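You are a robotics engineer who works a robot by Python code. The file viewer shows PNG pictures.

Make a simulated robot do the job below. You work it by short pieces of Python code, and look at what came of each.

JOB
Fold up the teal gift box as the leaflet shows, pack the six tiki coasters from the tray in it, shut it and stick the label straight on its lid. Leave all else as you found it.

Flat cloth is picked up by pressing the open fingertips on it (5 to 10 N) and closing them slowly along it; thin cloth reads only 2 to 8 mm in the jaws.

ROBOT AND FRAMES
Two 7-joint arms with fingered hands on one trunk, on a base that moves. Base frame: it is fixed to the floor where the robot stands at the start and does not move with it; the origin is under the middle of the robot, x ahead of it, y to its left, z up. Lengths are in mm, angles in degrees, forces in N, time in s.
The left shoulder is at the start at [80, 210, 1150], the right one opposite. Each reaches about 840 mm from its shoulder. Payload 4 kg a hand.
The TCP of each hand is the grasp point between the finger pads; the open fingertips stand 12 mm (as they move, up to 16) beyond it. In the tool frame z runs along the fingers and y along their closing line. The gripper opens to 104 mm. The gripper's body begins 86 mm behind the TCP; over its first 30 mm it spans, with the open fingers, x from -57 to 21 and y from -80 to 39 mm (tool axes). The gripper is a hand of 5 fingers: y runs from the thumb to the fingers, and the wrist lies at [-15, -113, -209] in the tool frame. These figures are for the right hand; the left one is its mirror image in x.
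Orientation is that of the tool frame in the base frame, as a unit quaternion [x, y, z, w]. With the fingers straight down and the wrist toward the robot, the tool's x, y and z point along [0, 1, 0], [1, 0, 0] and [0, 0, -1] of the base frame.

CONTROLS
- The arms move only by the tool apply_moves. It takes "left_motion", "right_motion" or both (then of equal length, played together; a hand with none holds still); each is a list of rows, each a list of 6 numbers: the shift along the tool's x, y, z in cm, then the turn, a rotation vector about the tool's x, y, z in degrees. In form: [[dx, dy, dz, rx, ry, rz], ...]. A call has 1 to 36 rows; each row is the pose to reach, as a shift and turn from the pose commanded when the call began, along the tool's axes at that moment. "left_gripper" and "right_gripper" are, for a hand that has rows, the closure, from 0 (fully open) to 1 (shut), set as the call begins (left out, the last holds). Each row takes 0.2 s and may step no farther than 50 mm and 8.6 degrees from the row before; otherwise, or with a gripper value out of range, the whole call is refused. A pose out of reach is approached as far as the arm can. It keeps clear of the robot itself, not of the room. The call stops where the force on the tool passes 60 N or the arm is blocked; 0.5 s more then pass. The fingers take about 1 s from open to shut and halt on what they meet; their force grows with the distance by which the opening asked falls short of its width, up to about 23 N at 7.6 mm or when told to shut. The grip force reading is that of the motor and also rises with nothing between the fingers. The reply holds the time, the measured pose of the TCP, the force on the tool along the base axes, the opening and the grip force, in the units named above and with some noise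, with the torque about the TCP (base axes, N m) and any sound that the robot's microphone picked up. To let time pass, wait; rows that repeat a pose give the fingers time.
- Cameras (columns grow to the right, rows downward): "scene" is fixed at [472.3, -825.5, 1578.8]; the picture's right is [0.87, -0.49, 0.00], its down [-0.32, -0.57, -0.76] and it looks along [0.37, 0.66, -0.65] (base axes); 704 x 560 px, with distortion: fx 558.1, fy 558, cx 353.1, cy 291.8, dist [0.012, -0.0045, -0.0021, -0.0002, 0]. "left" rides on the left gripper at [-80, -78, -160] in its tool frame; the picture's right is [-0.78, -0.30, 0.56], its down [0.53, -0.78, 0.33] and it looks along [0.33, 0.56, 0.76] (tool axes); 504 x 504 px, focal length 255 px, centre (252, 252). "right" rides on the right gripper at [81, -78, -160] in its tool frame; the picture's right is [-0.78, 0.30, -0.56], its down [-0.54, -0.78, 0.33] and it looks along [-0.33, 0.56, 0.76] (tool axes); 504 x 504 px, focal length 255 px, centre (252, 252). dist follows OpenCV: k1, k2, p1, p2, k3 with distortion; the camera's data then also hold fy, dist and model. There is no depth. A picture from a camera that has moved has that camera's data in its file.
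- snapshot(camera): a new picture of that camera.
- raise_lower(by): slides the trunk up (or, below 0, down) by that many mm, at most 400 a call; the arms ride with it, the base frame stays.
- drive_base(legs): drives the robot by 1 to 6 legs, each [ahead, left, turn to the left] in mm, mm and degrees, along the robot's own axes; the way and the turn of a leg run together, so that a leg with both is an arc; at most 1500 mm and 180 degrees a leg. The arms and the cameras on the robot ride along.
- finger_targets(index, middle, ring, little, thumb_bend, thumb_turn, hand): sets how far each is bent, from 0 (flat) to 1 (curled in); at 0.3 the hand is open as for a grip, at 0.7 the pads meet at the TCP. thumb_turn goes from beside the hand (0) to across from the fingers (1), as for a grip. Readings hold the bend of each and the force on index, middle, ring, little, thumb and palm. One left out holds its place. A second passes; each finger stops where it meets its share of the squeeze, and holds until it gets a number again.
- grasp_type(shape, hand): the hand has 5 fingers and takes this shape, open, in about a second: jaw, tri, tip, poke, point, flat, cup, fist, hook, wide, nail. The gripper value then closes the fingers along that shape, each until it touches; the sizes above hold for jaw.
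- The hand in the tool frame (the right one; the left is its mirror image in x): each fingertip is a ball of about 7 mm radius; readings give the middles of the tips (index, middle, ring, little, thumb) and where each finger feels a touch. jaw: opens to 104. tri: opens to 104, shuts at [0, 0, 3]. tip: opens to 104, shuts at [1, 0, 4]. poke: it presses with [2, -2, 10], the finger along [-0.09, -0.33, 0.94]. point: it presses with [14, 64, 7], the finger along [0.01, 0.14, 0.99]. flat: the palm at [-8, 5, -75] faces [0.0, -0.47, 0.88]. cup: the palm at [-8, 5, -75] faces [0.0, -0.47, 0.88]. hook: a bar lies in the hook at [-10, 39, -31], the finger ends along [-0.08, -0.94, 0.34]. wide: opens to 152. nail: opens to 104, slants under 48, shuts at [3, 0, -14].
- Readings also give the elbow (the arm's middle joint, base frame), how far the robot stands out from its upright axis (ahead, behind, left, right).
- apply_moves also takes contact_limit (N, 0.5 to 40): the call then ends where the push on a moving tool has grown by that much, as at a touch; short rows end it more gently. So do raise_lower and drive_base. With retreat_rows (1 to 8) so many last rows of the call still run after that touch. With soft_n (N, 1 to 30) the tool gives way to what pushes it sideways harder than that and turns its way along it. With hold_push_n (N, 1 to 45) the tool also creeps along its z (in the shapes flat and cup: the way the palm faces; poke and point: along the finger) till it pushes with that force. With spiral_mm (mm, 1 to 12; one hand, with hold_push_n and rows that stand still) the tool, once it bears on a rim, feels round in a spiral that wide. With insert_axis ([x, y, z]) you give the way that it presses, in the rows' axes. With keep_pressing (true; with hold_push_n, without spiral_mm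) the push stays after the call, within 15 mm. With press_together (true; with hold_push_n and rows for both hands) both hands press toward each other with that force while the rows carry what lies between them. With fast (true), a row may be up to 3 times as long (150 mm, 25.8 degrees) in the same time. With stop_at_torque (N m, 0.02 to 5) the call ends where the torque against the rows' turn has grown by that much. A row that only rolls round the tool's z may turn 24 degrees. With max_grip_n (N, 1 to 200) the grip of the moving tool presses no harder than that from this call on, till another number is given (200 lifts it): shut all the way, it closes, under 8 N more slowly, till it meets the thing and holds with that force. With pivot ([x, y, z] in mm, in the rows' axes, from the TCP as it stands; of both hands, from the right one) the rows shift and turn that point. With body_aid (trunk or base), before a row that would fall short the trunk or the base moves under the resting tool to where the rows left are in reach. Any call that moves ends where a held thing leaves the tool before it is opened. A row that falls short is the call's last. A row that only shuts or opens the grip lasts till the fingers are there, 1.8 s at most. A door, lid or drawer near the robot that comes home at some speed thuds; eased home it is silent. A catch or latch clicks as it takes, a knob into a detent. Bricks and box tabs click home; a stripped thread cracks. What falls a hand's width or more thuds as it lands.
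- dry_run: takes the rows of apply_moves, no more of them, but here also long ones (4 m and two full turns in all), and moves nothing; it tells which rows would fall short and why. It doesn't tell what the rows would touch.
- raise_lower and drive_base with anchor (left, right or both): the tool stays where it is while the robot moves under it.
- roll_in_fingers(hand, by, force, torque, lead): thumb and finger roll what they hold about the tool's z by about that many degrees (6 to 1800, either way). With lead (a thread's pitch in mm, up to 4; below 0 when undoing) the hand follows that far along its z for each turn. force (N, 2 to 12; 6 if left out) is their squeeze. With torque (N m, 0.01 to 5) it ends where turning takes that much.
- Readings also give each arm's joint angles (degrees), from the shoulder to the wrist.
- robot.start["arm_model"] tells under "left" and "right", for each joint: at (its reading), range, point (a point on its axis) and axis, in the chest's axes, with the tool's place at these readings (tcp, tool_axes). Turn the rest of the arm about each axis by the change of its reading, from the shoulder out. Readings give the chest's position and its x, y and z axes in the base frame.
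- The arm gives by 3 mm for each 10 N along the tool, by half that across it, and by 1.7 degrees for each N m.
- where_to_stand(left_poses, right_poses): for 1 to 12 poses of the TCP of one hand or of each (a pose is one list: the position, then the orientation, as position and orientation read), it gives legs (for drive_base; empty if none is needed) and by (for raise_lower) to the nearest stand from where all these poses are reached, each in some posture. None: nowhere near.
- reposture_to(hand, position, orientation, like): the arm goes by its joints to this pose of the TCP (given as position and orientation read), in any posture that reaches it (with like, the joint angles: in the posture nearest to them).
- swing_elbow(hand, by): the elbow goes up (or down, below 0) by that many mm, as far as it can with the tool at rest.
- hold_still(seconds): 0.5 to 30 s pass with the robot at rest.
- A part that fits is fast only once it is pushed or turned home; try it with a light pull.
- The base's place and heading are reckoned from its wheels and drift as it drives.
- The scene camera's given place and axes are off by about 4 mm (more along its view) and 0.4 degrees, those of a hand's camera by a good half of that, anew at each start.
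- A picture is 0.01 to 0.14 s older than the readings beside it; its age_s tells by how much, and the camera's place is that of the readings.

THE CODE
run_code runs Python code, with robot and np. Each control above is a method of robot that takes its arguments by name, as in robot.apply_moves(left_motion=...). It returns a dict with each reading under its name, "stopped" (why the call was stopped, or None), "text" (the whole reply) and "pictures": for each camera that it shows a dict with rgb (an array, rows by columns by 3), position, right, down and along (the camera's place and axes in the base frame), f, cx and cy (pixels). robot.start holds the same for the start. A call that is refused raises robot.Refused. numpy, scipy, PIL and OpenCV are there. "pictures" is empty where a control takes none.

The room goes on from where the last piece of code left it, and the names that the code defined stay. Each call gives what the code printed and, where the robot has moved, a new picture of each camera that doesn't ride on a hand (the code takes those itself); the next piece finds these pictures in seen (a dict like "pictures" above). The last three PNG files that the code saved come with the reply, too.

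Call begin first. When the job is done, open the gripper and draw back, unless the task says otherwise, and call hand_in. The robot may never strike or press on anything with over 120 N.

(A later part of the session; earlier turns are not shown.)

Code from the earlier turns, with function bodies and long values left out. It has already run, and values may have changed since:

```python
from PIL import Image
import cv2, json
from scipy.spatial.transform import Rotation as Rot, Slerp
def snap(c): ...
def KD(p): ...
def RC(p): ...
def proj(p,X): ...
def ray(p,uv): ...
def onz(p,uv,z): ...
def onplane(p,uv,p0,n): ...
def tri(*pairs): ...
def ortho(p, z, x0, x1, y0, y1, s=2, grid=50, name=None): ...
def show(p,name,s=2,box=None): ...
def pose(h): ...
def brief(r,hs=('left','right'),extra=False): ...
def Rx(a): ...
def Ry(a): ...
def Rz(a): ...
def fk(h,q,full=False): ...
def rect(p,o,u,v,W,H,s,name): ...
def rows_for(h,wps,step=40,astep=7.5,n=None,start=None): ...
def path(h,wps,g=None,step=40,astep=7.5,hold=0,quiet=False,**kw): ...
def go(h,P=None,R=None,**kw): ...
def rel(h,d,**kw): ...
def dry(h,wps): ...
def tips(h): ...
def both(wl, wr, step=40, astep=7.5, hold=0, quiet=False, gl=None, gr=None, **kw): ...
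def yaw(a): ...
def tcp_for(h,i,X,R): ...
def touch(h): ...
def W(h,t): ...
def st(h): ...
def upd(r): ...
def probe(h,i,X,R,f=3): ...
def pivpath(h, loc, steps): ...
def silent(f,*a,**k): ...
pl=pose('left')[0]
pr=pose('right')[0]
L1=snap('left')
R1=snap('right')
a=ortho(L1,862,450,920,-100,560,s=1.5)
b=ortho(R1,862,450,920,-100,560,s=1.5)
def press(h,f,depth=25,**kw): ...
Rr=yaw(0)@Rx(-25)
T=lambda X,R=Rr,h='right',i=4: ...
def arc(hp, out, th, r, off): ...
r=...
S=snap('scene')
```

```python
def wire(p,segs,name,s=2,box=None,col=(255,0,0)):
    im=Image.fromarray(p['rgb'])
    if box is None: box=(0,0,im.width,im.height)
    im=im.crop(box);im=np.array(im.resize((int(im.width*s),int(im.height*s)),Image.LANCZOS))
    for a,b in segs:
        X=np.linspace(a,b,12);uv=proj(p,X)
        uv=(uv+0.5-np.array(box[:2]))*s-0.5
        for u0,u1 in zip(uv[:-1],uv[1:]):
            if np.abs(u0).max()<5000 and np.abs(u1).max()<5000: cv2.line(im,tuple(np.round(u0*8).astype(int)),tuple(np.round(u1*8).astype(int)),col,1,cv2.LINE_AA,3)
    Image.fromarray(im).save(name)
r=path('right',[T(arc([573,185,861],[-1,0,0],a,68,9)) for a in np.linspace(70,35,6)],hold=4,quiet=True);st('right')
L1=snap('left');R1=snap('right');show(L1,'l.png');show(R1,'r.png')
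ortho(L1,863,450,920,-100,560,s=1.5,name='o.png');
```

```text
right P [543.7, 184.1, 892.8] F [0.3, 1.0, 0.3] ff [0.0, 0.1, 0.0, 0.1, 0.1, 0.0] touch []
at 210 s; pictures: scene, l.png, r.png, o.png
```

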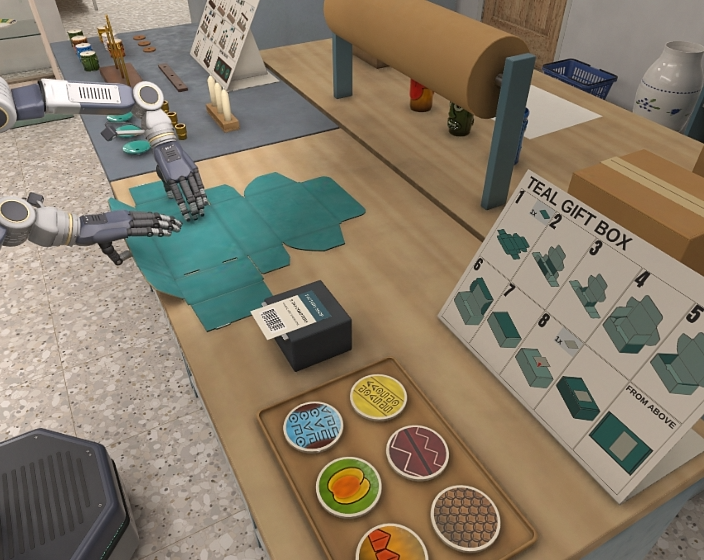

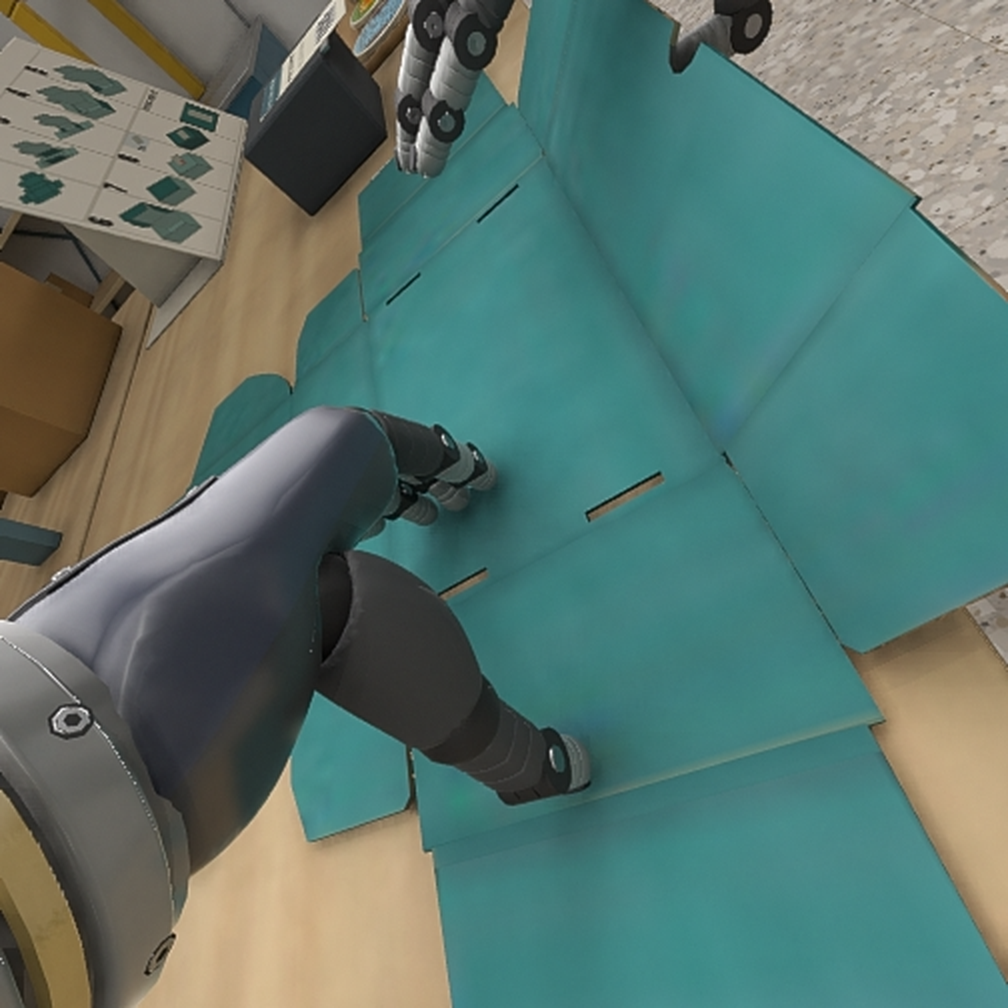

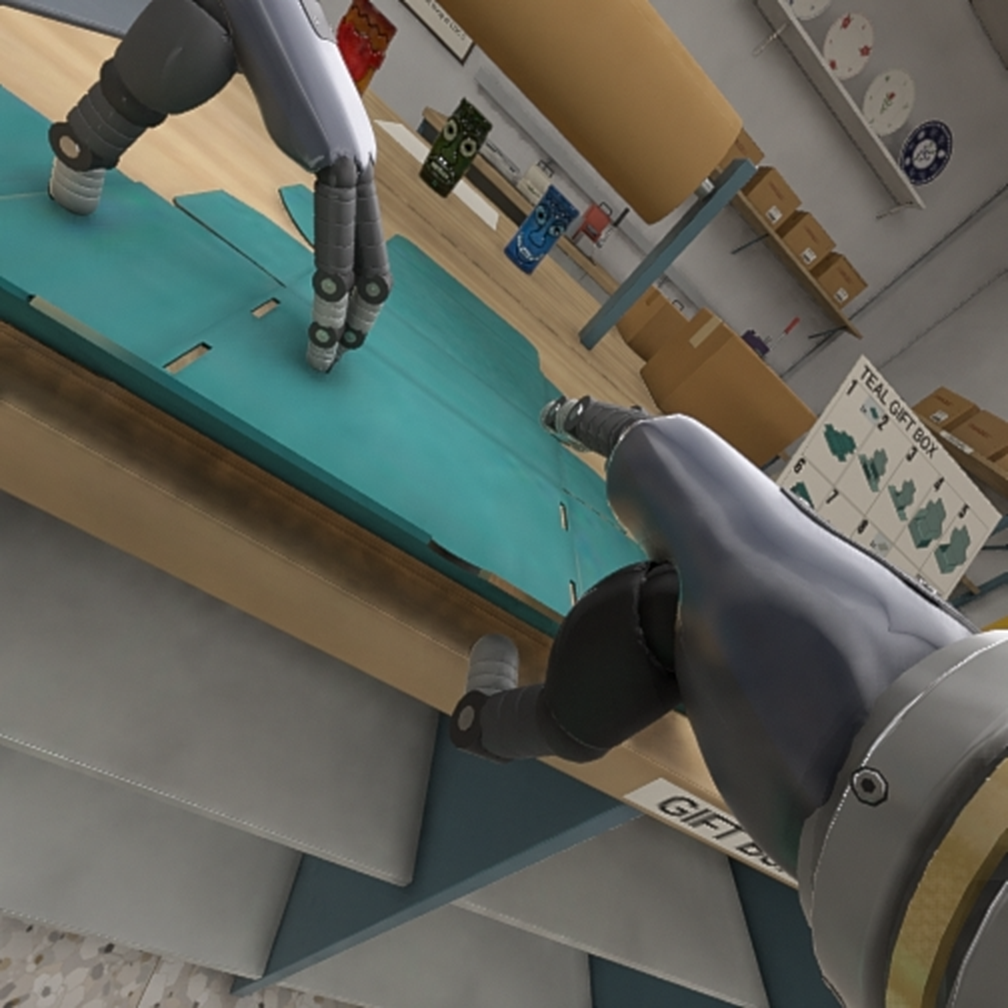

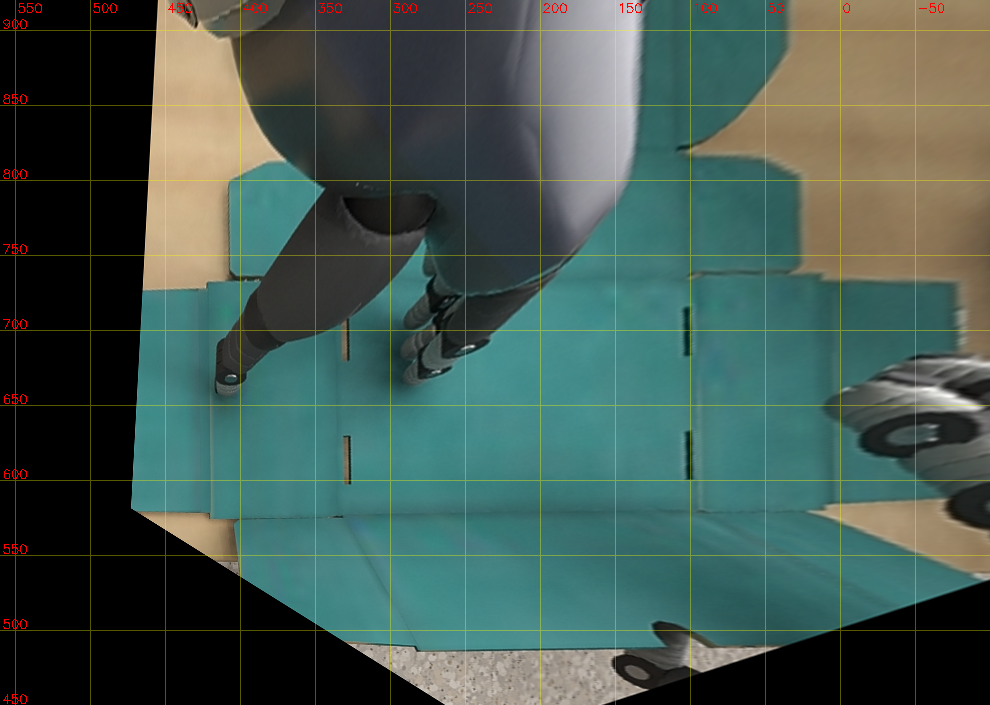

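```python
print(tri((L1,(917/2,203/2)),(R1,(33/2,297/2))))
Rr=yaw(-15)@Rx(-25)
T=lambda X,R=None,h='right',i=4:(tcp_for(h,i,X,Rr if R is None else R),Rr if R is None else R)
hp=[577,245,862]
r=path('right',[T([508,185,885]),T([508,245,885])],quiet=True)
for a0,a1 in((35,70),(70,95),(95,118)):
    r=path('right',[T(arc(hp,[-1,0,0],a,66,9)) for a in np.linspace(a0,a1,6)],hold=4,quiet=True);st('right');print(r.get('right_mean force'),r.get('left_mean force'))
La=snap('left');Ra=snap('right');show(La,'l0.png')
r=path('right',[T(arc(hp,[-1,0,0],a,66,9)) for a in np.linspace(118,70,6)],hold=2,quiet=True);st('right')
L1=snap('left');R1=snap('right');show(L1,'l.png');show(R1,'r.png')
```

```text
(array([516.6, 329.4, 918.4]), array([1.2, 1.2]))
right P [573.8, 234.6, 916.8] F [-2.4, -1.0, -2.6] ff [0.0, 0.1, 0.0, 0.1, 2.9, 0.1] touch [(4, [3.3, -20.7, -14.0], [550.8, 244.1, 920.6])]
[-2.09, -0.47, -2.96] [0.74, -0.36, 18.06]
right P [605.0, 236.8, 928.3] F [-3.7, -0.1, -1.1] ff [0.1, 0.0, 0.1, 0.1, 3.4, 0.0] touch [(4, [7.2, -23.2, -6.9], [583.7, 249.9, 924.8])]
[-3.28, 0.19, -0.96] [1.04, -0.16, 18.14]
right P [630.1, 235.7, 924.7] F [-2.8, 0.7, 0.5] ff [0.0, 0.1, 0.0, 0.1, 3.3, 0.1] touch [(4, [6.5, -23.5, -7.6], [608.1, 248.3, 921.7])]
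[-3.69, 0.07, 0.47] [0.97, -0.7, 17.77]
right P [575.0, 235.9, 918.3] F [-0.7, -0.2, -0.5] ff [0.0, 0.0, 0.1, 0.0, 0.1, 0.0] touch []
at 222 s; pictures: scene, l0.png, l.png, r.png
```

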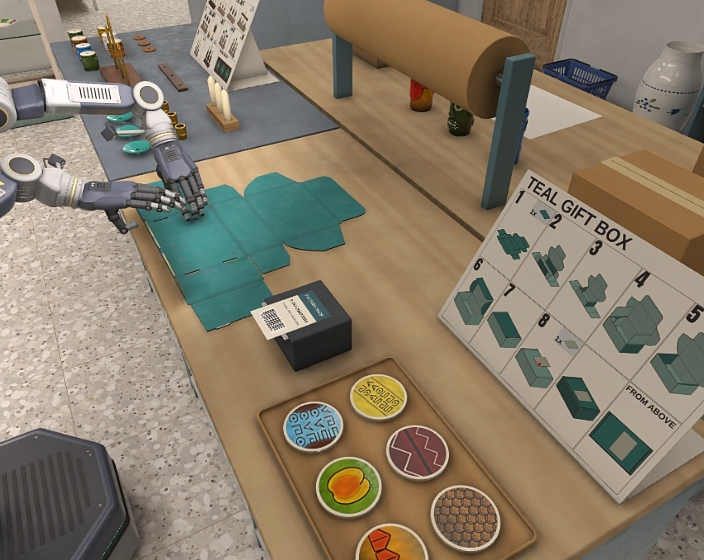

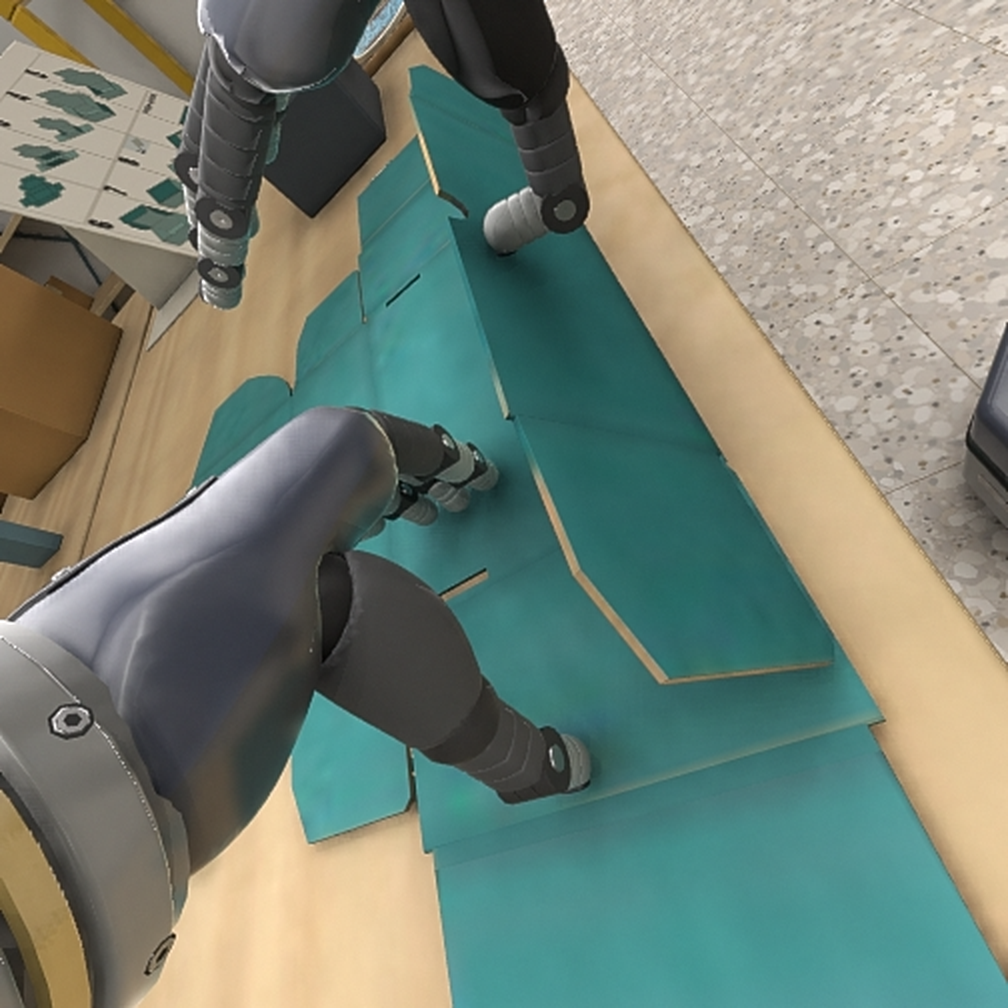

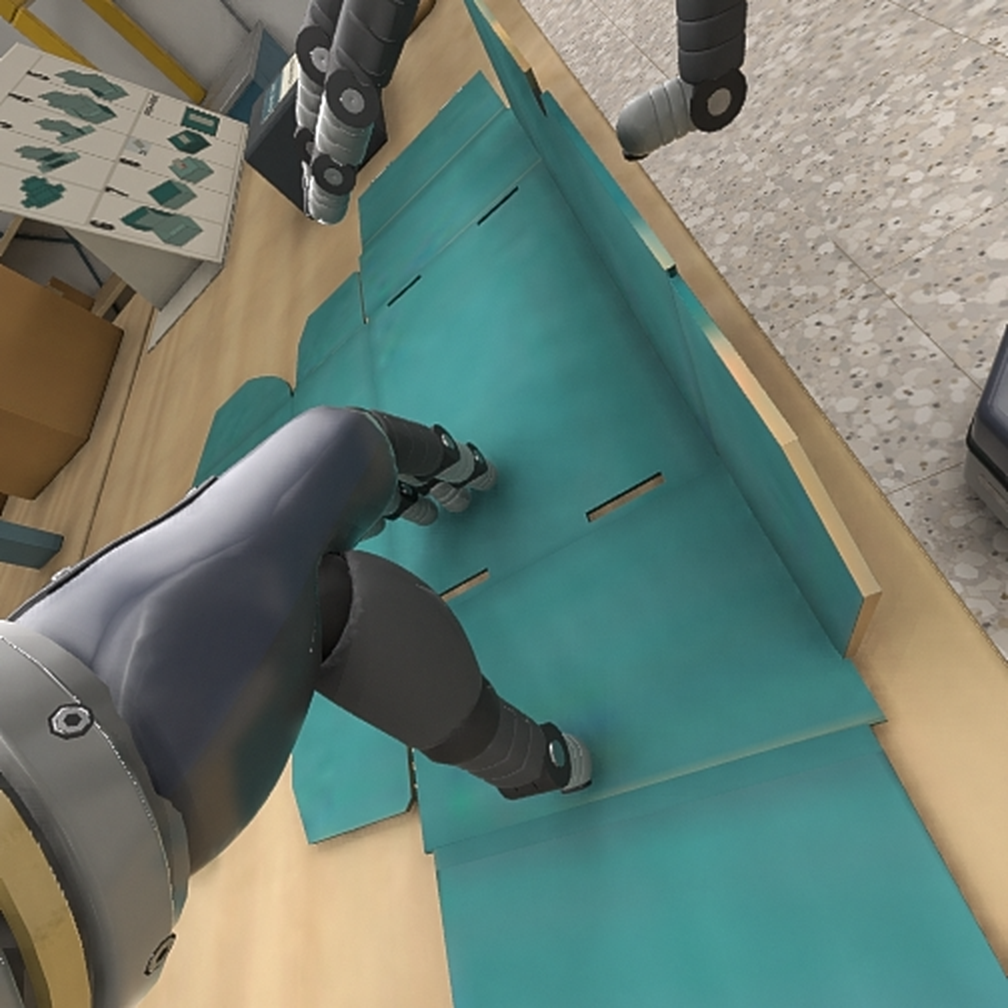

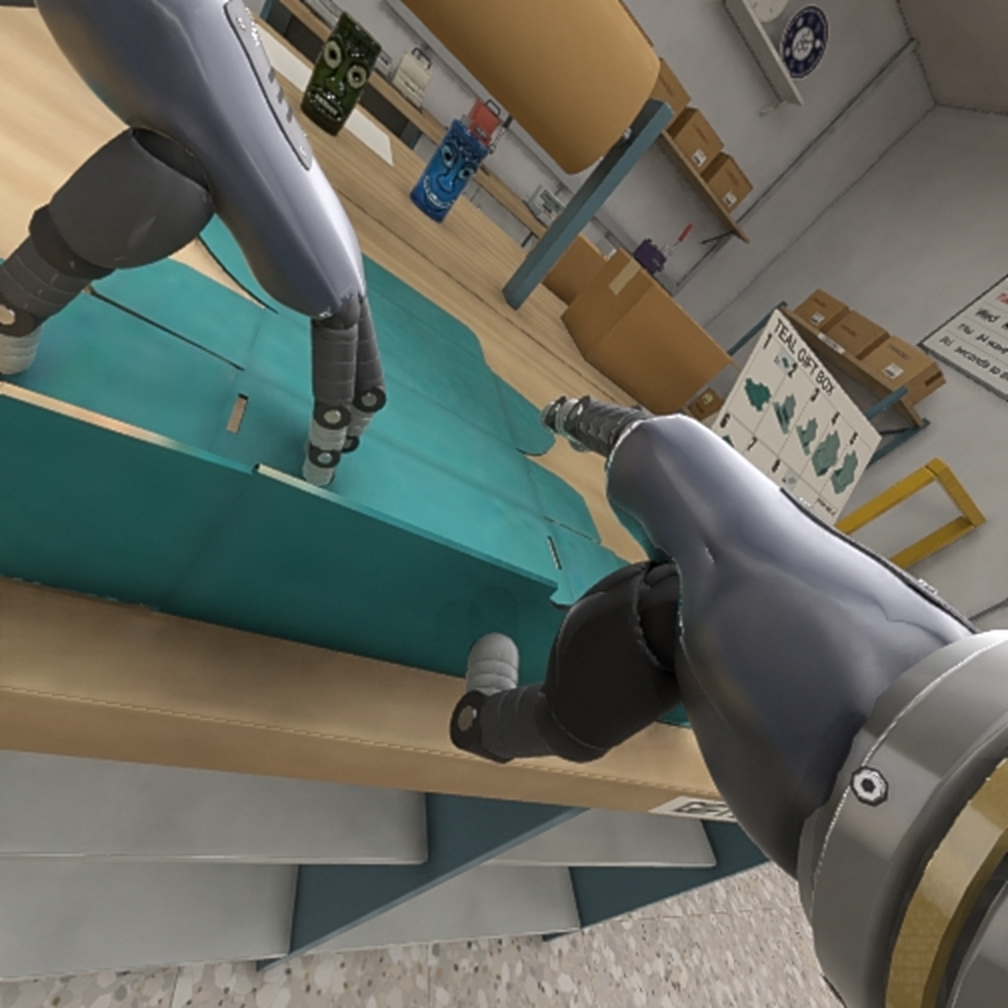

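```python
print(tri((L1,(672/2,268/2)),(R1,(258/2,467/2))))
print(onplane(La,(510/2,415/2),[0,333,0],[0,1,0]), onz(L1,(724/2,455/2),863))
# parametric wire model; local frame: origin at base centre on the hinge plane, x to the lid, y left
BX=78;BY=119.5;HH=82
def hingeT(p,axis,a):
    R=Rot.from_rotvec(np.array(axis,float)*np.radians(a)).as_matrix();p=np.array(p,float)
    M=np.eye(4);M[:3,:3]=R;M[:3,3]=p-R@p;return M
def model(B):
    M0=np.eye(4);M0[:3,:3]=Rz(B['yaw'])@Ry(B.get('pitch',0))@Rx(B.get('roll',0));M0[:3,3]=[B['x'],B['y'],B.get('z',862)]
    g=lambda k:B.get(k,0)
    P={}
    def add(n,M,pts): P[n]=(np.c_[np.array(pts,float),np.zeros(len(pts)),np.ones(len(pts))]@M.T)[:,:3]
    add('base',M0,[(-BX,-BY),(-BX,BY),(BX,BY),(BX,-BY)])
    Mf=M0@hingeT([-BX,0,0],[0,1,0],g('front'));Mb=M0@hingeT([BX,0,0],[0,-1,0],g('back'))
    add('front',Mf,[(-BX,-117),(-BX,117),(-BX-83,117),(-BX-83,-117)])
    add('back',Mb,[(BX,-117),(BX,117),(BX+HH,117),(BX+HH,-117)])
    Ml=Mb@hingeT([BX+HH,0,0],[0,-1,0],g('lid'));x0=BX+HH
    add('lid',Ml,[(x0,-109),(x0,109),(x0+150,109),(x0+150,-109)])
    add('tuck',Ml@hingeT([x0+150,0,0],[0,-1,0],g('tuck')),[(x0+150,-104),(x0+150,104),(x0+213,104),(x0+228,90),(x0+228,-90),(x0+213,-104)])
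    for s,n in((1,'L'),(-1,'R')):
        for xx in(-41,41): add('slot%s%d'%(n,xx),M0,[(xx-16,s*110.3),(xx+16,s*110.3),(xx+16,s*115.3),(xx-16,s*115.3)])
        add('fe'+n,Mf@hingeT([0,s*117,0],[s,0,0],g('fe'+n)),[(-BX-2,s*117),(-BX-2,s*189),(-BX-66,s*189),(-BX-78,s*164),(-BX-80,s*117)])
        add('be'+n,Mb@hingeT([0,s*117,0],[s,0,0],g('be'+n)),[(BX+2,s*117),(BX+2,s*189),(BX+66,s*189),(BX+78,s*164),(BX+80,s*117)])
        Ms=M0@hingeT([0,s*BY,0],[s,0,0],g('side'+n))
        add('side'+n,Ms,[(-79,s*BY),(79,s*BY),(79,s*(BY+83)),(-79,s*(BY+83))])
        Mr=Ms@hingeT([0,s*(BY+83),0],[s,0,0],g('ridge'+n))
        Mi=Mr@hingeT([0,s*(BY+91),0],[s,0,0],g('in'+n))
        add('in'+n,Mi,[(-74,s*(BY+91)),(74,s*(BY+91)),(71,s*(BY+172)),(-71,s*(BY+172))])
        add('dust'+n,Ml@hingeT([0,s*109,0],[s,0,0],g('dust'+n)),[(x0+2,s*109),(x0+8,s*130),(x0+30,s*160),(x0+63,s*184),(x0+118,s*184),(x0+143,s*109)])
    return P
def segs(B,names=None):
    P=model(B);return [(p[i],p[(i+1)%len(p)]) for n,p in P.items() if names is None or n in names for i in range(len(p))]
B=dict(x=655,y=216,z=863,yaw=1.0,front=84)
wire(L1,segs(B),'l.png');wire(R1,segs(B),'r.png');wire(snap('scene'),segs(B),'s.png',3.5,(80,140,400,360))
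```

```text
(array([564.8, 330. , 942. ]), array([1., 1.]))
[615.04650571 333.         936.64500933] [575.3140825  335.03401292 863.        ]
at 224 s; pictures: l.png, r.png, s.png
```

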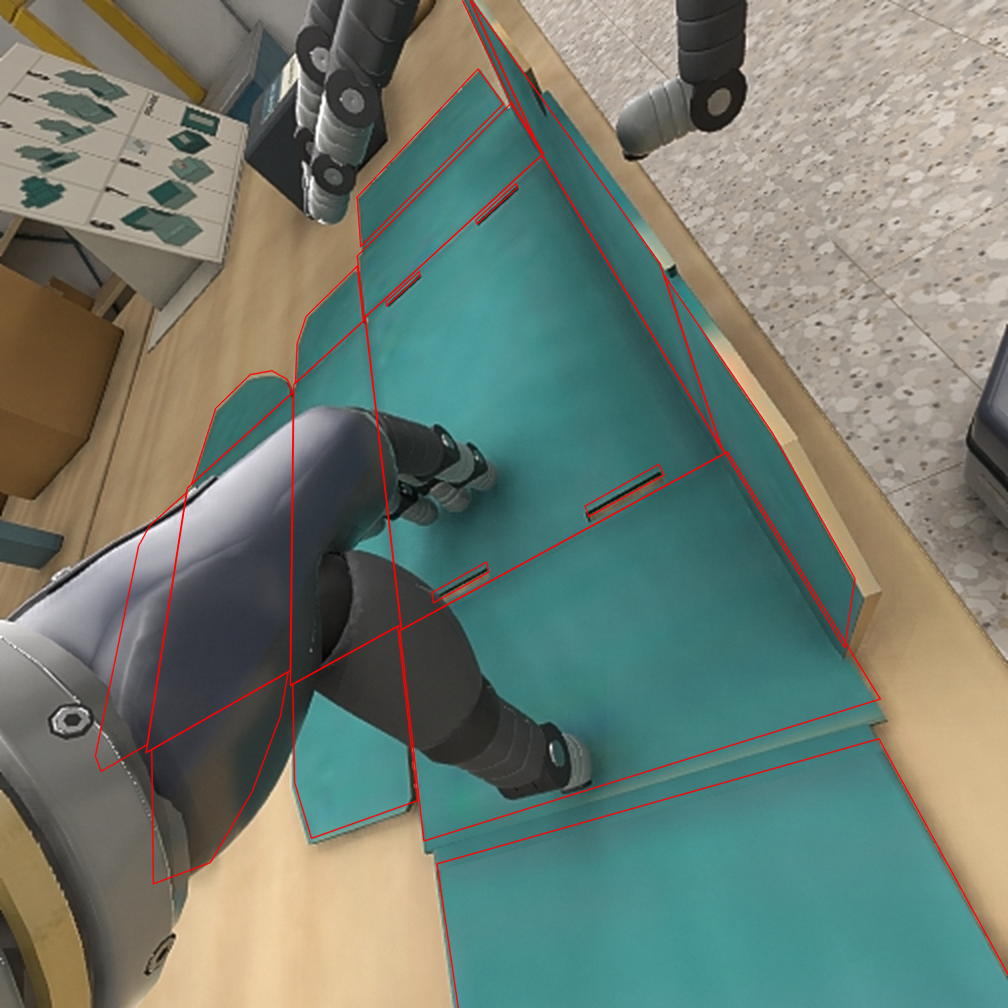

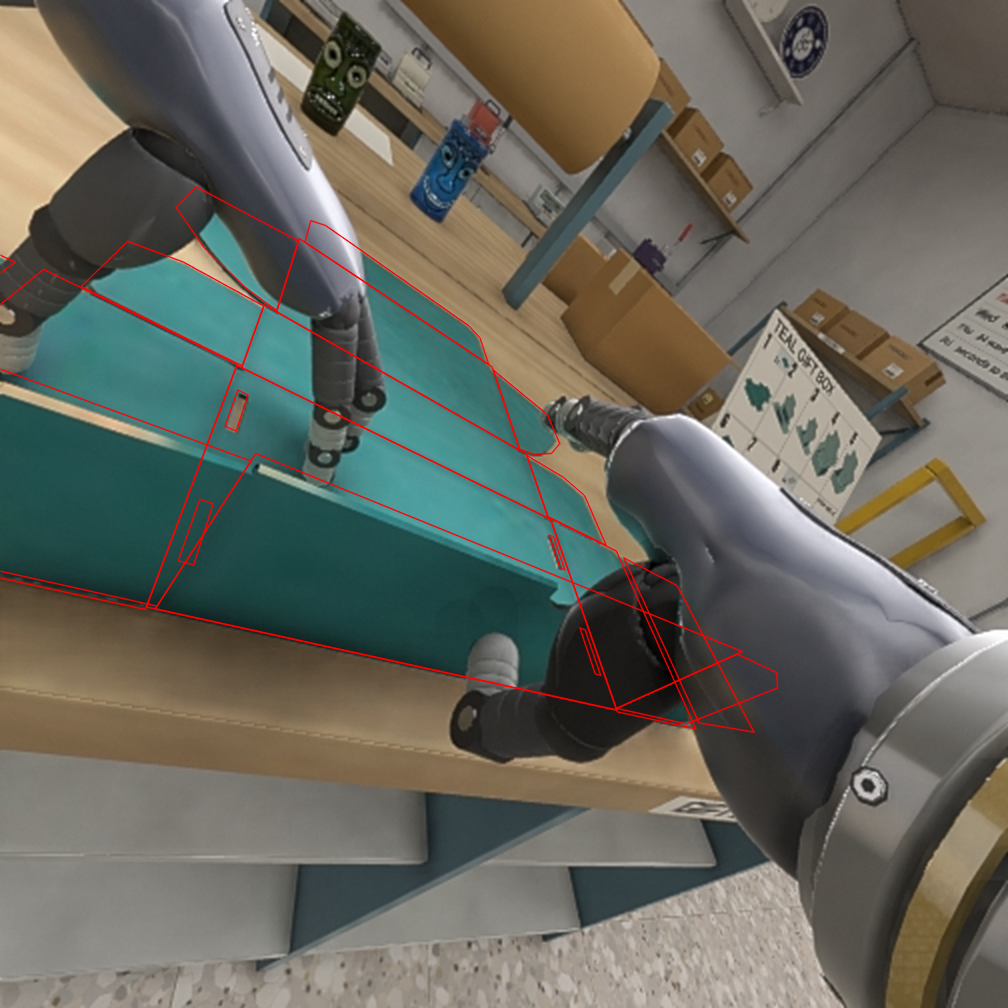

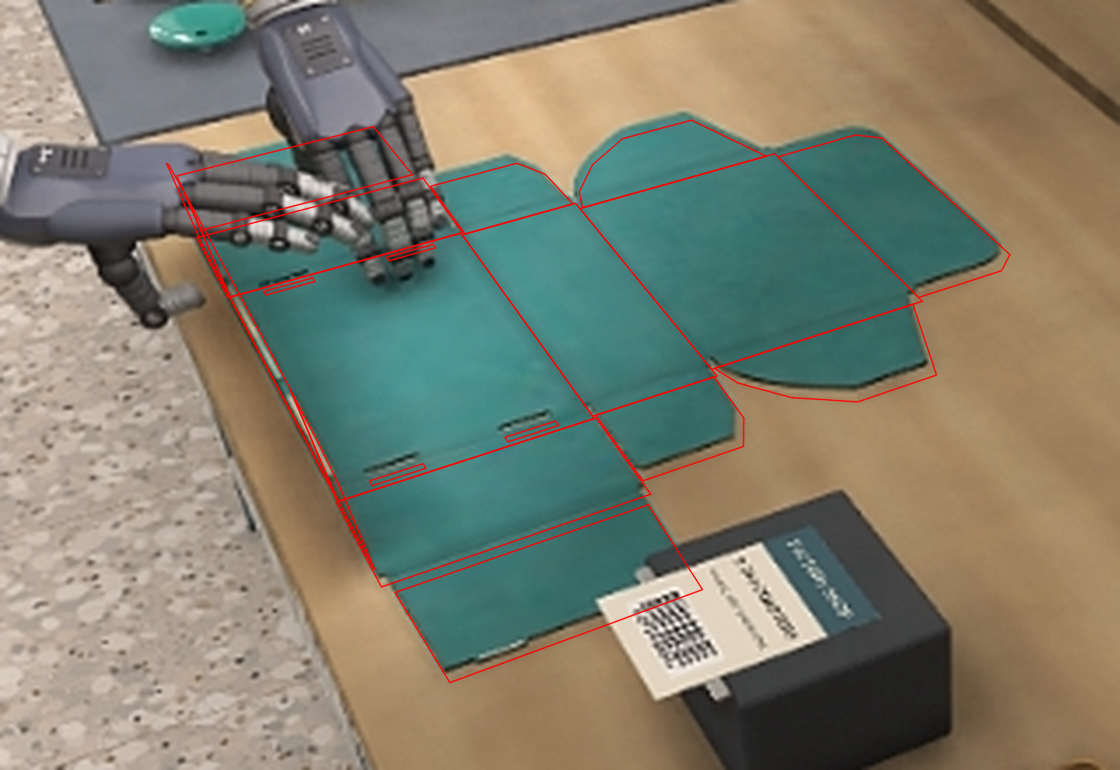

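```python
def snap(c):
    p=dict(robot.snapshot(camera=c)['pictures'][c])
    if c=='scene': p['cx']=p['cx']-2.1;p['cy']=p['cy']-2.8
    return p
r=path('right',[T(arc(hp,[-1,0,0],a,64,9)) for a in np.linspace(70,129,12)],hold=4,quiet=True);st('right')
La=snap('left')
r=path('right',[T(arc(hp,[-1,0,0],a,64,9)) for a in np.linspace(129,72,8)],hold=2,quiet=True);st('right')
L1=snap('left');R1=snap('right')
wire(La,segs(dict(B,front=130),['front','feL','base']),'l0.png')
wire(L1,segs(dict(B,front=90),['front','feL','base']),'l.png')
```

```text
right P [638.1, 235.4, 914.6] F [-3.2, 0.6, 1.1] ff [0.1, 0.0, 0.1, 0.0, 3.7, 0.0] touch [(4, [7.2, -21.9, -8.1], [617.5, 248.3, 912.7])]
right P [577.7, 236.3, 915.9] F [0.3, -0.2, 0.0] ff [0.0, 0.1, 0.1, 0.0, 0.1, 0.1] touch []
at 231 s; pictures: scene, l0.png, l.png
```

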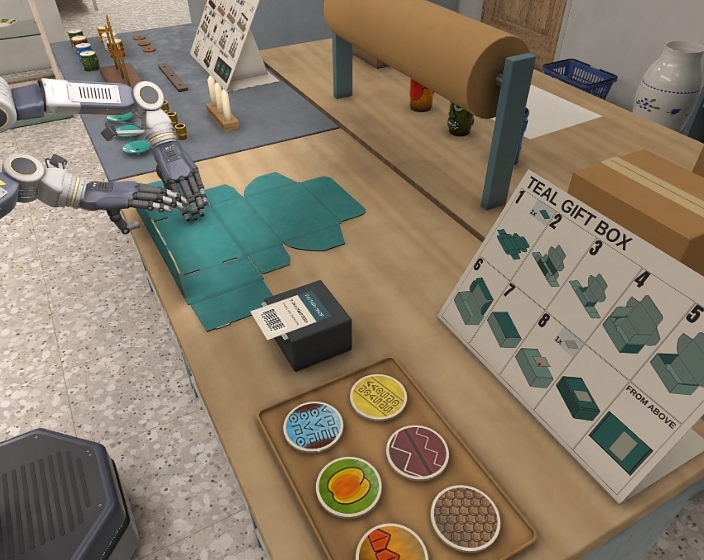

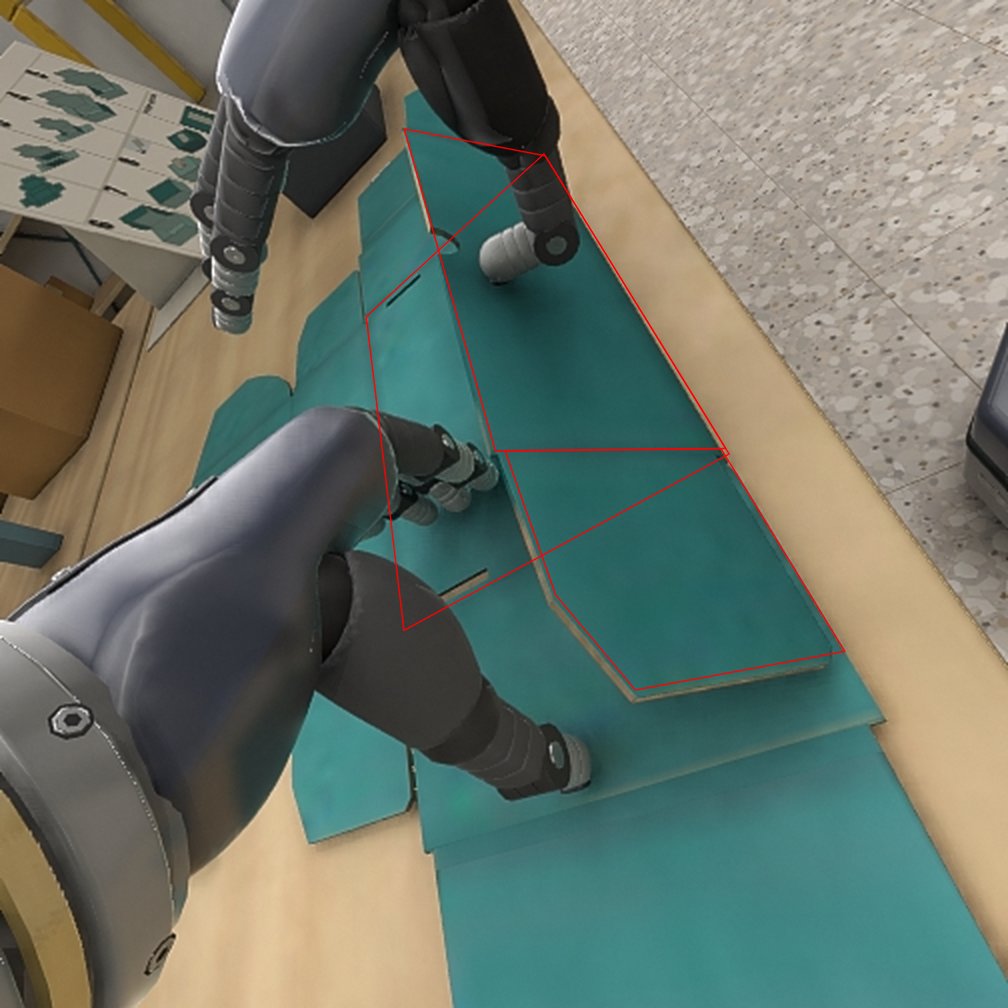

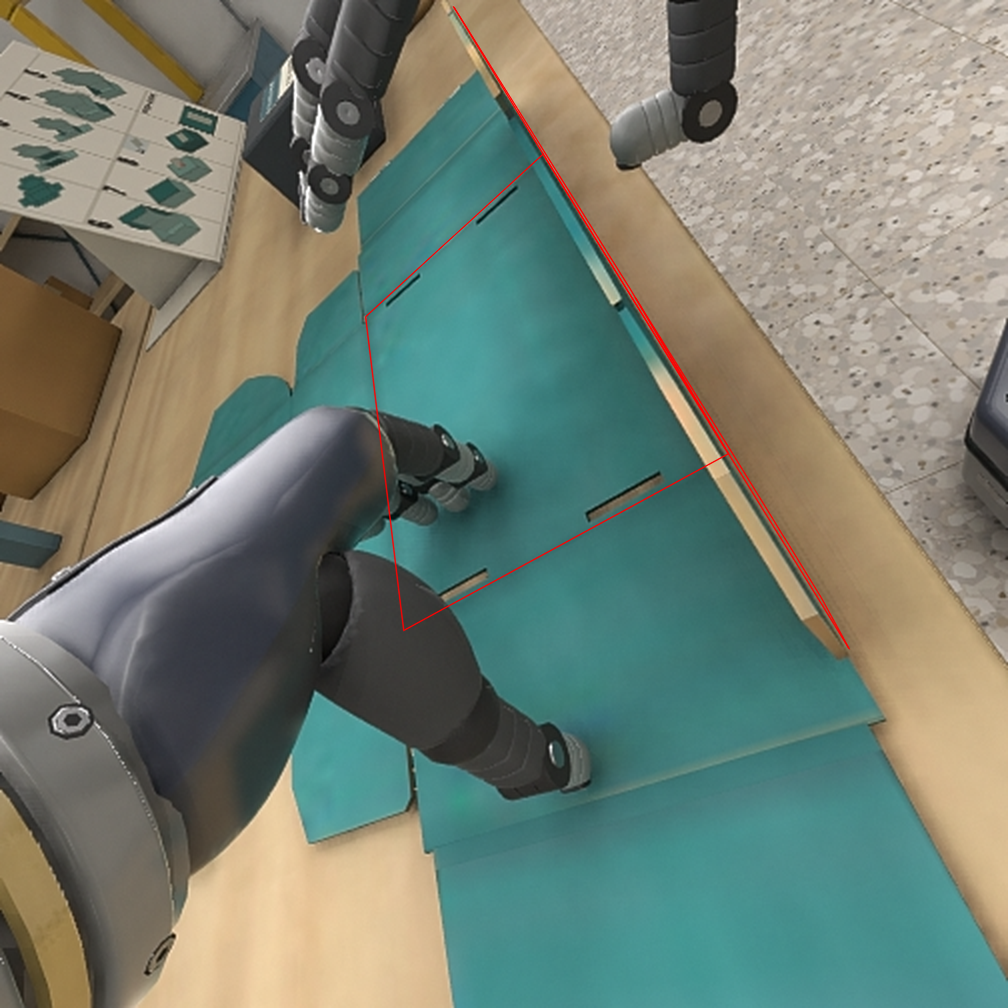

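```python
B['front']=92
r=go('right',pose('right')[0]+[-20,-60,90],yaw(0),quiet=True)
r=rel('left',[0,0,130],quiet=True)
r=go('left',[700,480,1060],yaw(-5),quiet=True)
S=snap('scene');L1=snap('left');show(L1,'l.png')
ortho(S,860,450,1300,400,1200,s=1,name='o.png')
for n,uv in dict(dish1=(136,148),dish2=(127,131),cup=(181,137),candlebase=(228,130),candlebase2=(210,113),leaflet=(226,92),dispfr=(296,373),dispbr=(352,348)).items(): print(n,onz(S,uv,860).round())
print(onplane(S,(226,92),onz(S,(228,128),860),[0,1,0]), onplane(S,(290,340),onz(S,(296,373),860),[0,1,0]))
```

```text
dish1 [646. 714. 860.]
dish2 [648. 835. 860.]
cup [774. 722. 860.]
candlebase [907. 701. 860.]
candlebase2 [899. 841. 860.]
leaflet [999. 977. 860.]
dispfr [ 691. -241.  860.]
dispbr [ 801. -237.  860.]
[922.17421317 713.60626142 965.07401105] [ 686.46772659 -241.16715457  941.82316989]
at 239 s; pictures: scene, l.png, o.png
```

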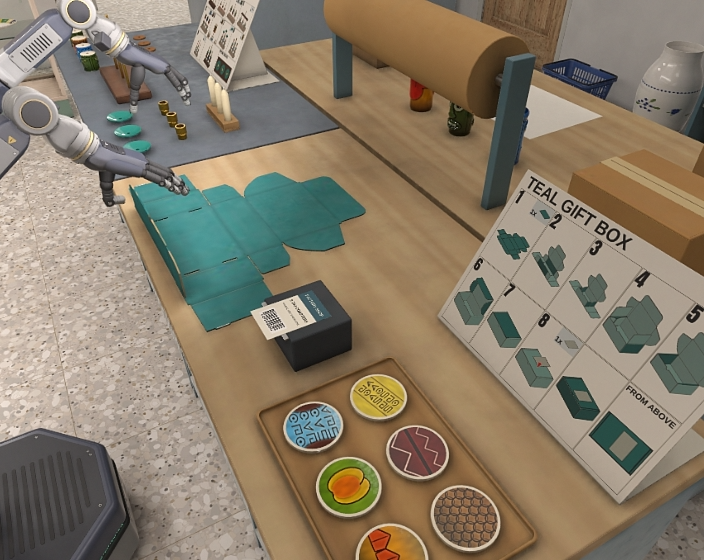

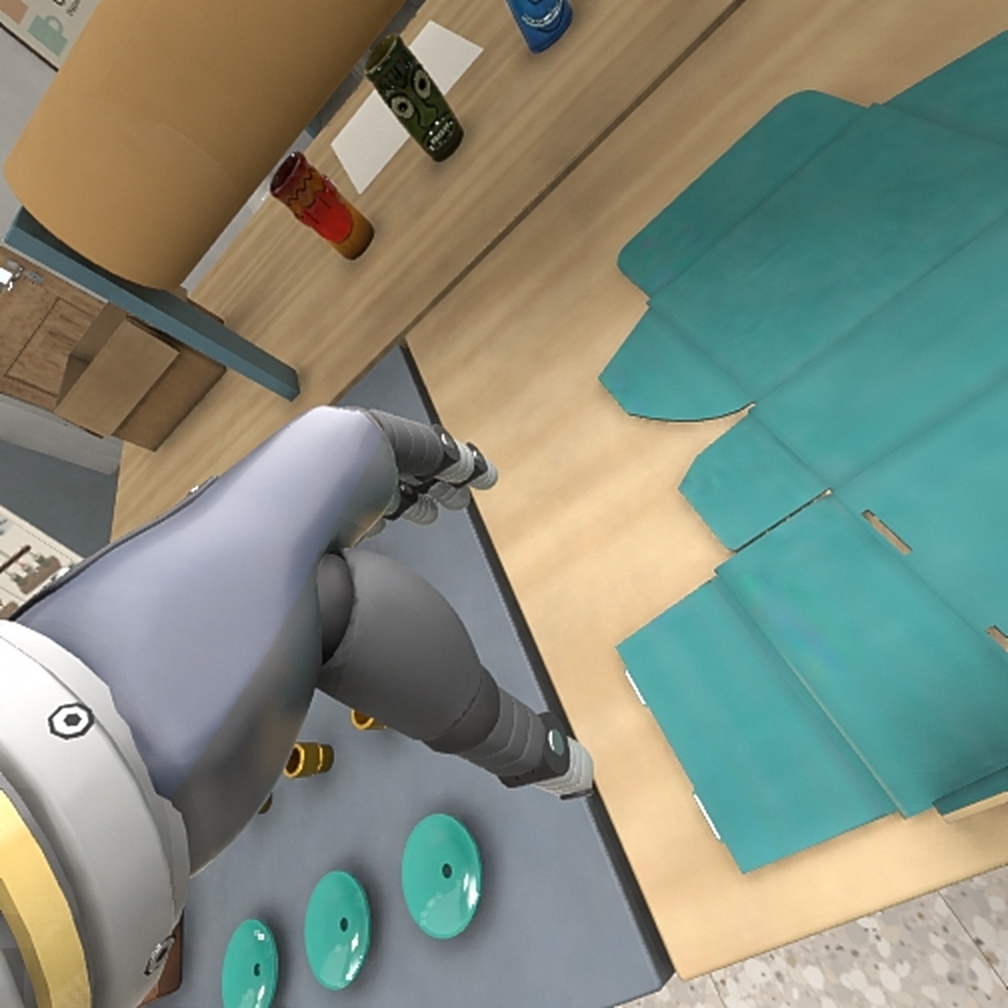

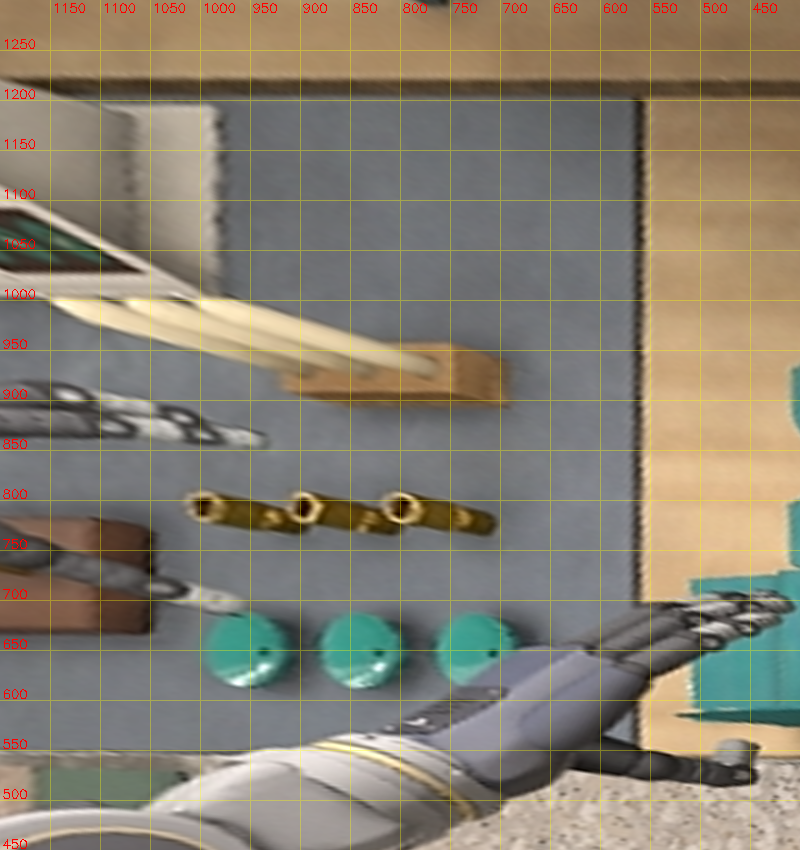

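```python
r=both([([600,500,1100],yaw(-40))],[([500,150,1100],yaw(0))],quiet=True)
upd(robot.grasp_type(shape='jaw',hand='right'));upd(robot.grasp_type(shape='flat',hand='left'))
r=upd(robot.drive_base(legs=[[135,0,0]]));print(r['robot x, y, heading'])
r=upd(robot.raise_lower(by=-80));print(r['chest position'])
Rl=yaw(-80)@Rx(-15)
r=both([(tcp_for('left',1,[790,440,960],Rl),Rl)],[([579,224,985],yaw(1))],gr=0.45);brief(r,extra=True)
L1=snap('left');R1=snap('right')
wire(L1,segs(B),'l.png');wire(R1,segs(B),'r.png')
```

```text
[189.1, 198.5, -0.2]
[193.0, 202.8, 1238.7]
t=251.0 stop=None
 left p=[764.6, 530.5, 910.5] F=[1.1, 0.0, 0.8] w=0.0 ff=[0.0, 0.0, 0.0, 0.1, 0.0, 0.0]
 right p=[578.0, 224.5, 983.7] F=[0.7, -0.4, 0.7] w=56.6 ff=[0.0, 0.1, 0.0, 0.0, 0.0, 0.0]
  # left joints allow a turn about the tool's z of: [10.0, -230.0]
  # right joints allow a turn about the tool's z of: [170.0, -250.0]
t=251.0 stop=None
 left p=[764.6, 530.5, 910.5] F=[1.1, 0.0, 0.8] w=0.0 ff=[0.0, 0.0, 0.0, 0.1, 0.0, 0.0]
    j=[34.1, 62.1, -15.6, 25.8, 64.0, -101.7, -103.1] el=[479.3, 560.9, 1079.9] tips=[[-12.0, 94.0, -20.5], [10.9, 105.4, -20.5], [33.9, 97.7, -23.9], [54.2, 72.7, -33.5], [-40.2, 57.5, -47.0]]
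 right p=[578.0, 224.5, 983.7] F=[0.7, -0.4, 0.7] w=56.6 ff=[0.0, 0.1, 0.0, 0.0, 0.0, 0.0]
    j=[-67.7, 25.8, 23.1, 114.6, -35.5, -104.9, 23.5] el=[303.1, 100.4, 962.4] tips=[[5.7, 35.3, 4.0], [-11.1, 36.4, 4.2], [-27.2, 37.4, -0.1], [-41.8, 38.0, -12.0], [-0.3, -36.6, 2.9]]
  # left joints allow a turn about the tool's z of: [10.0, -230.0]
  # right joints allow a turn about the tool's z of: [170.0, -250.0]
at 251 s; pictures: scene, l.png, r.png
```

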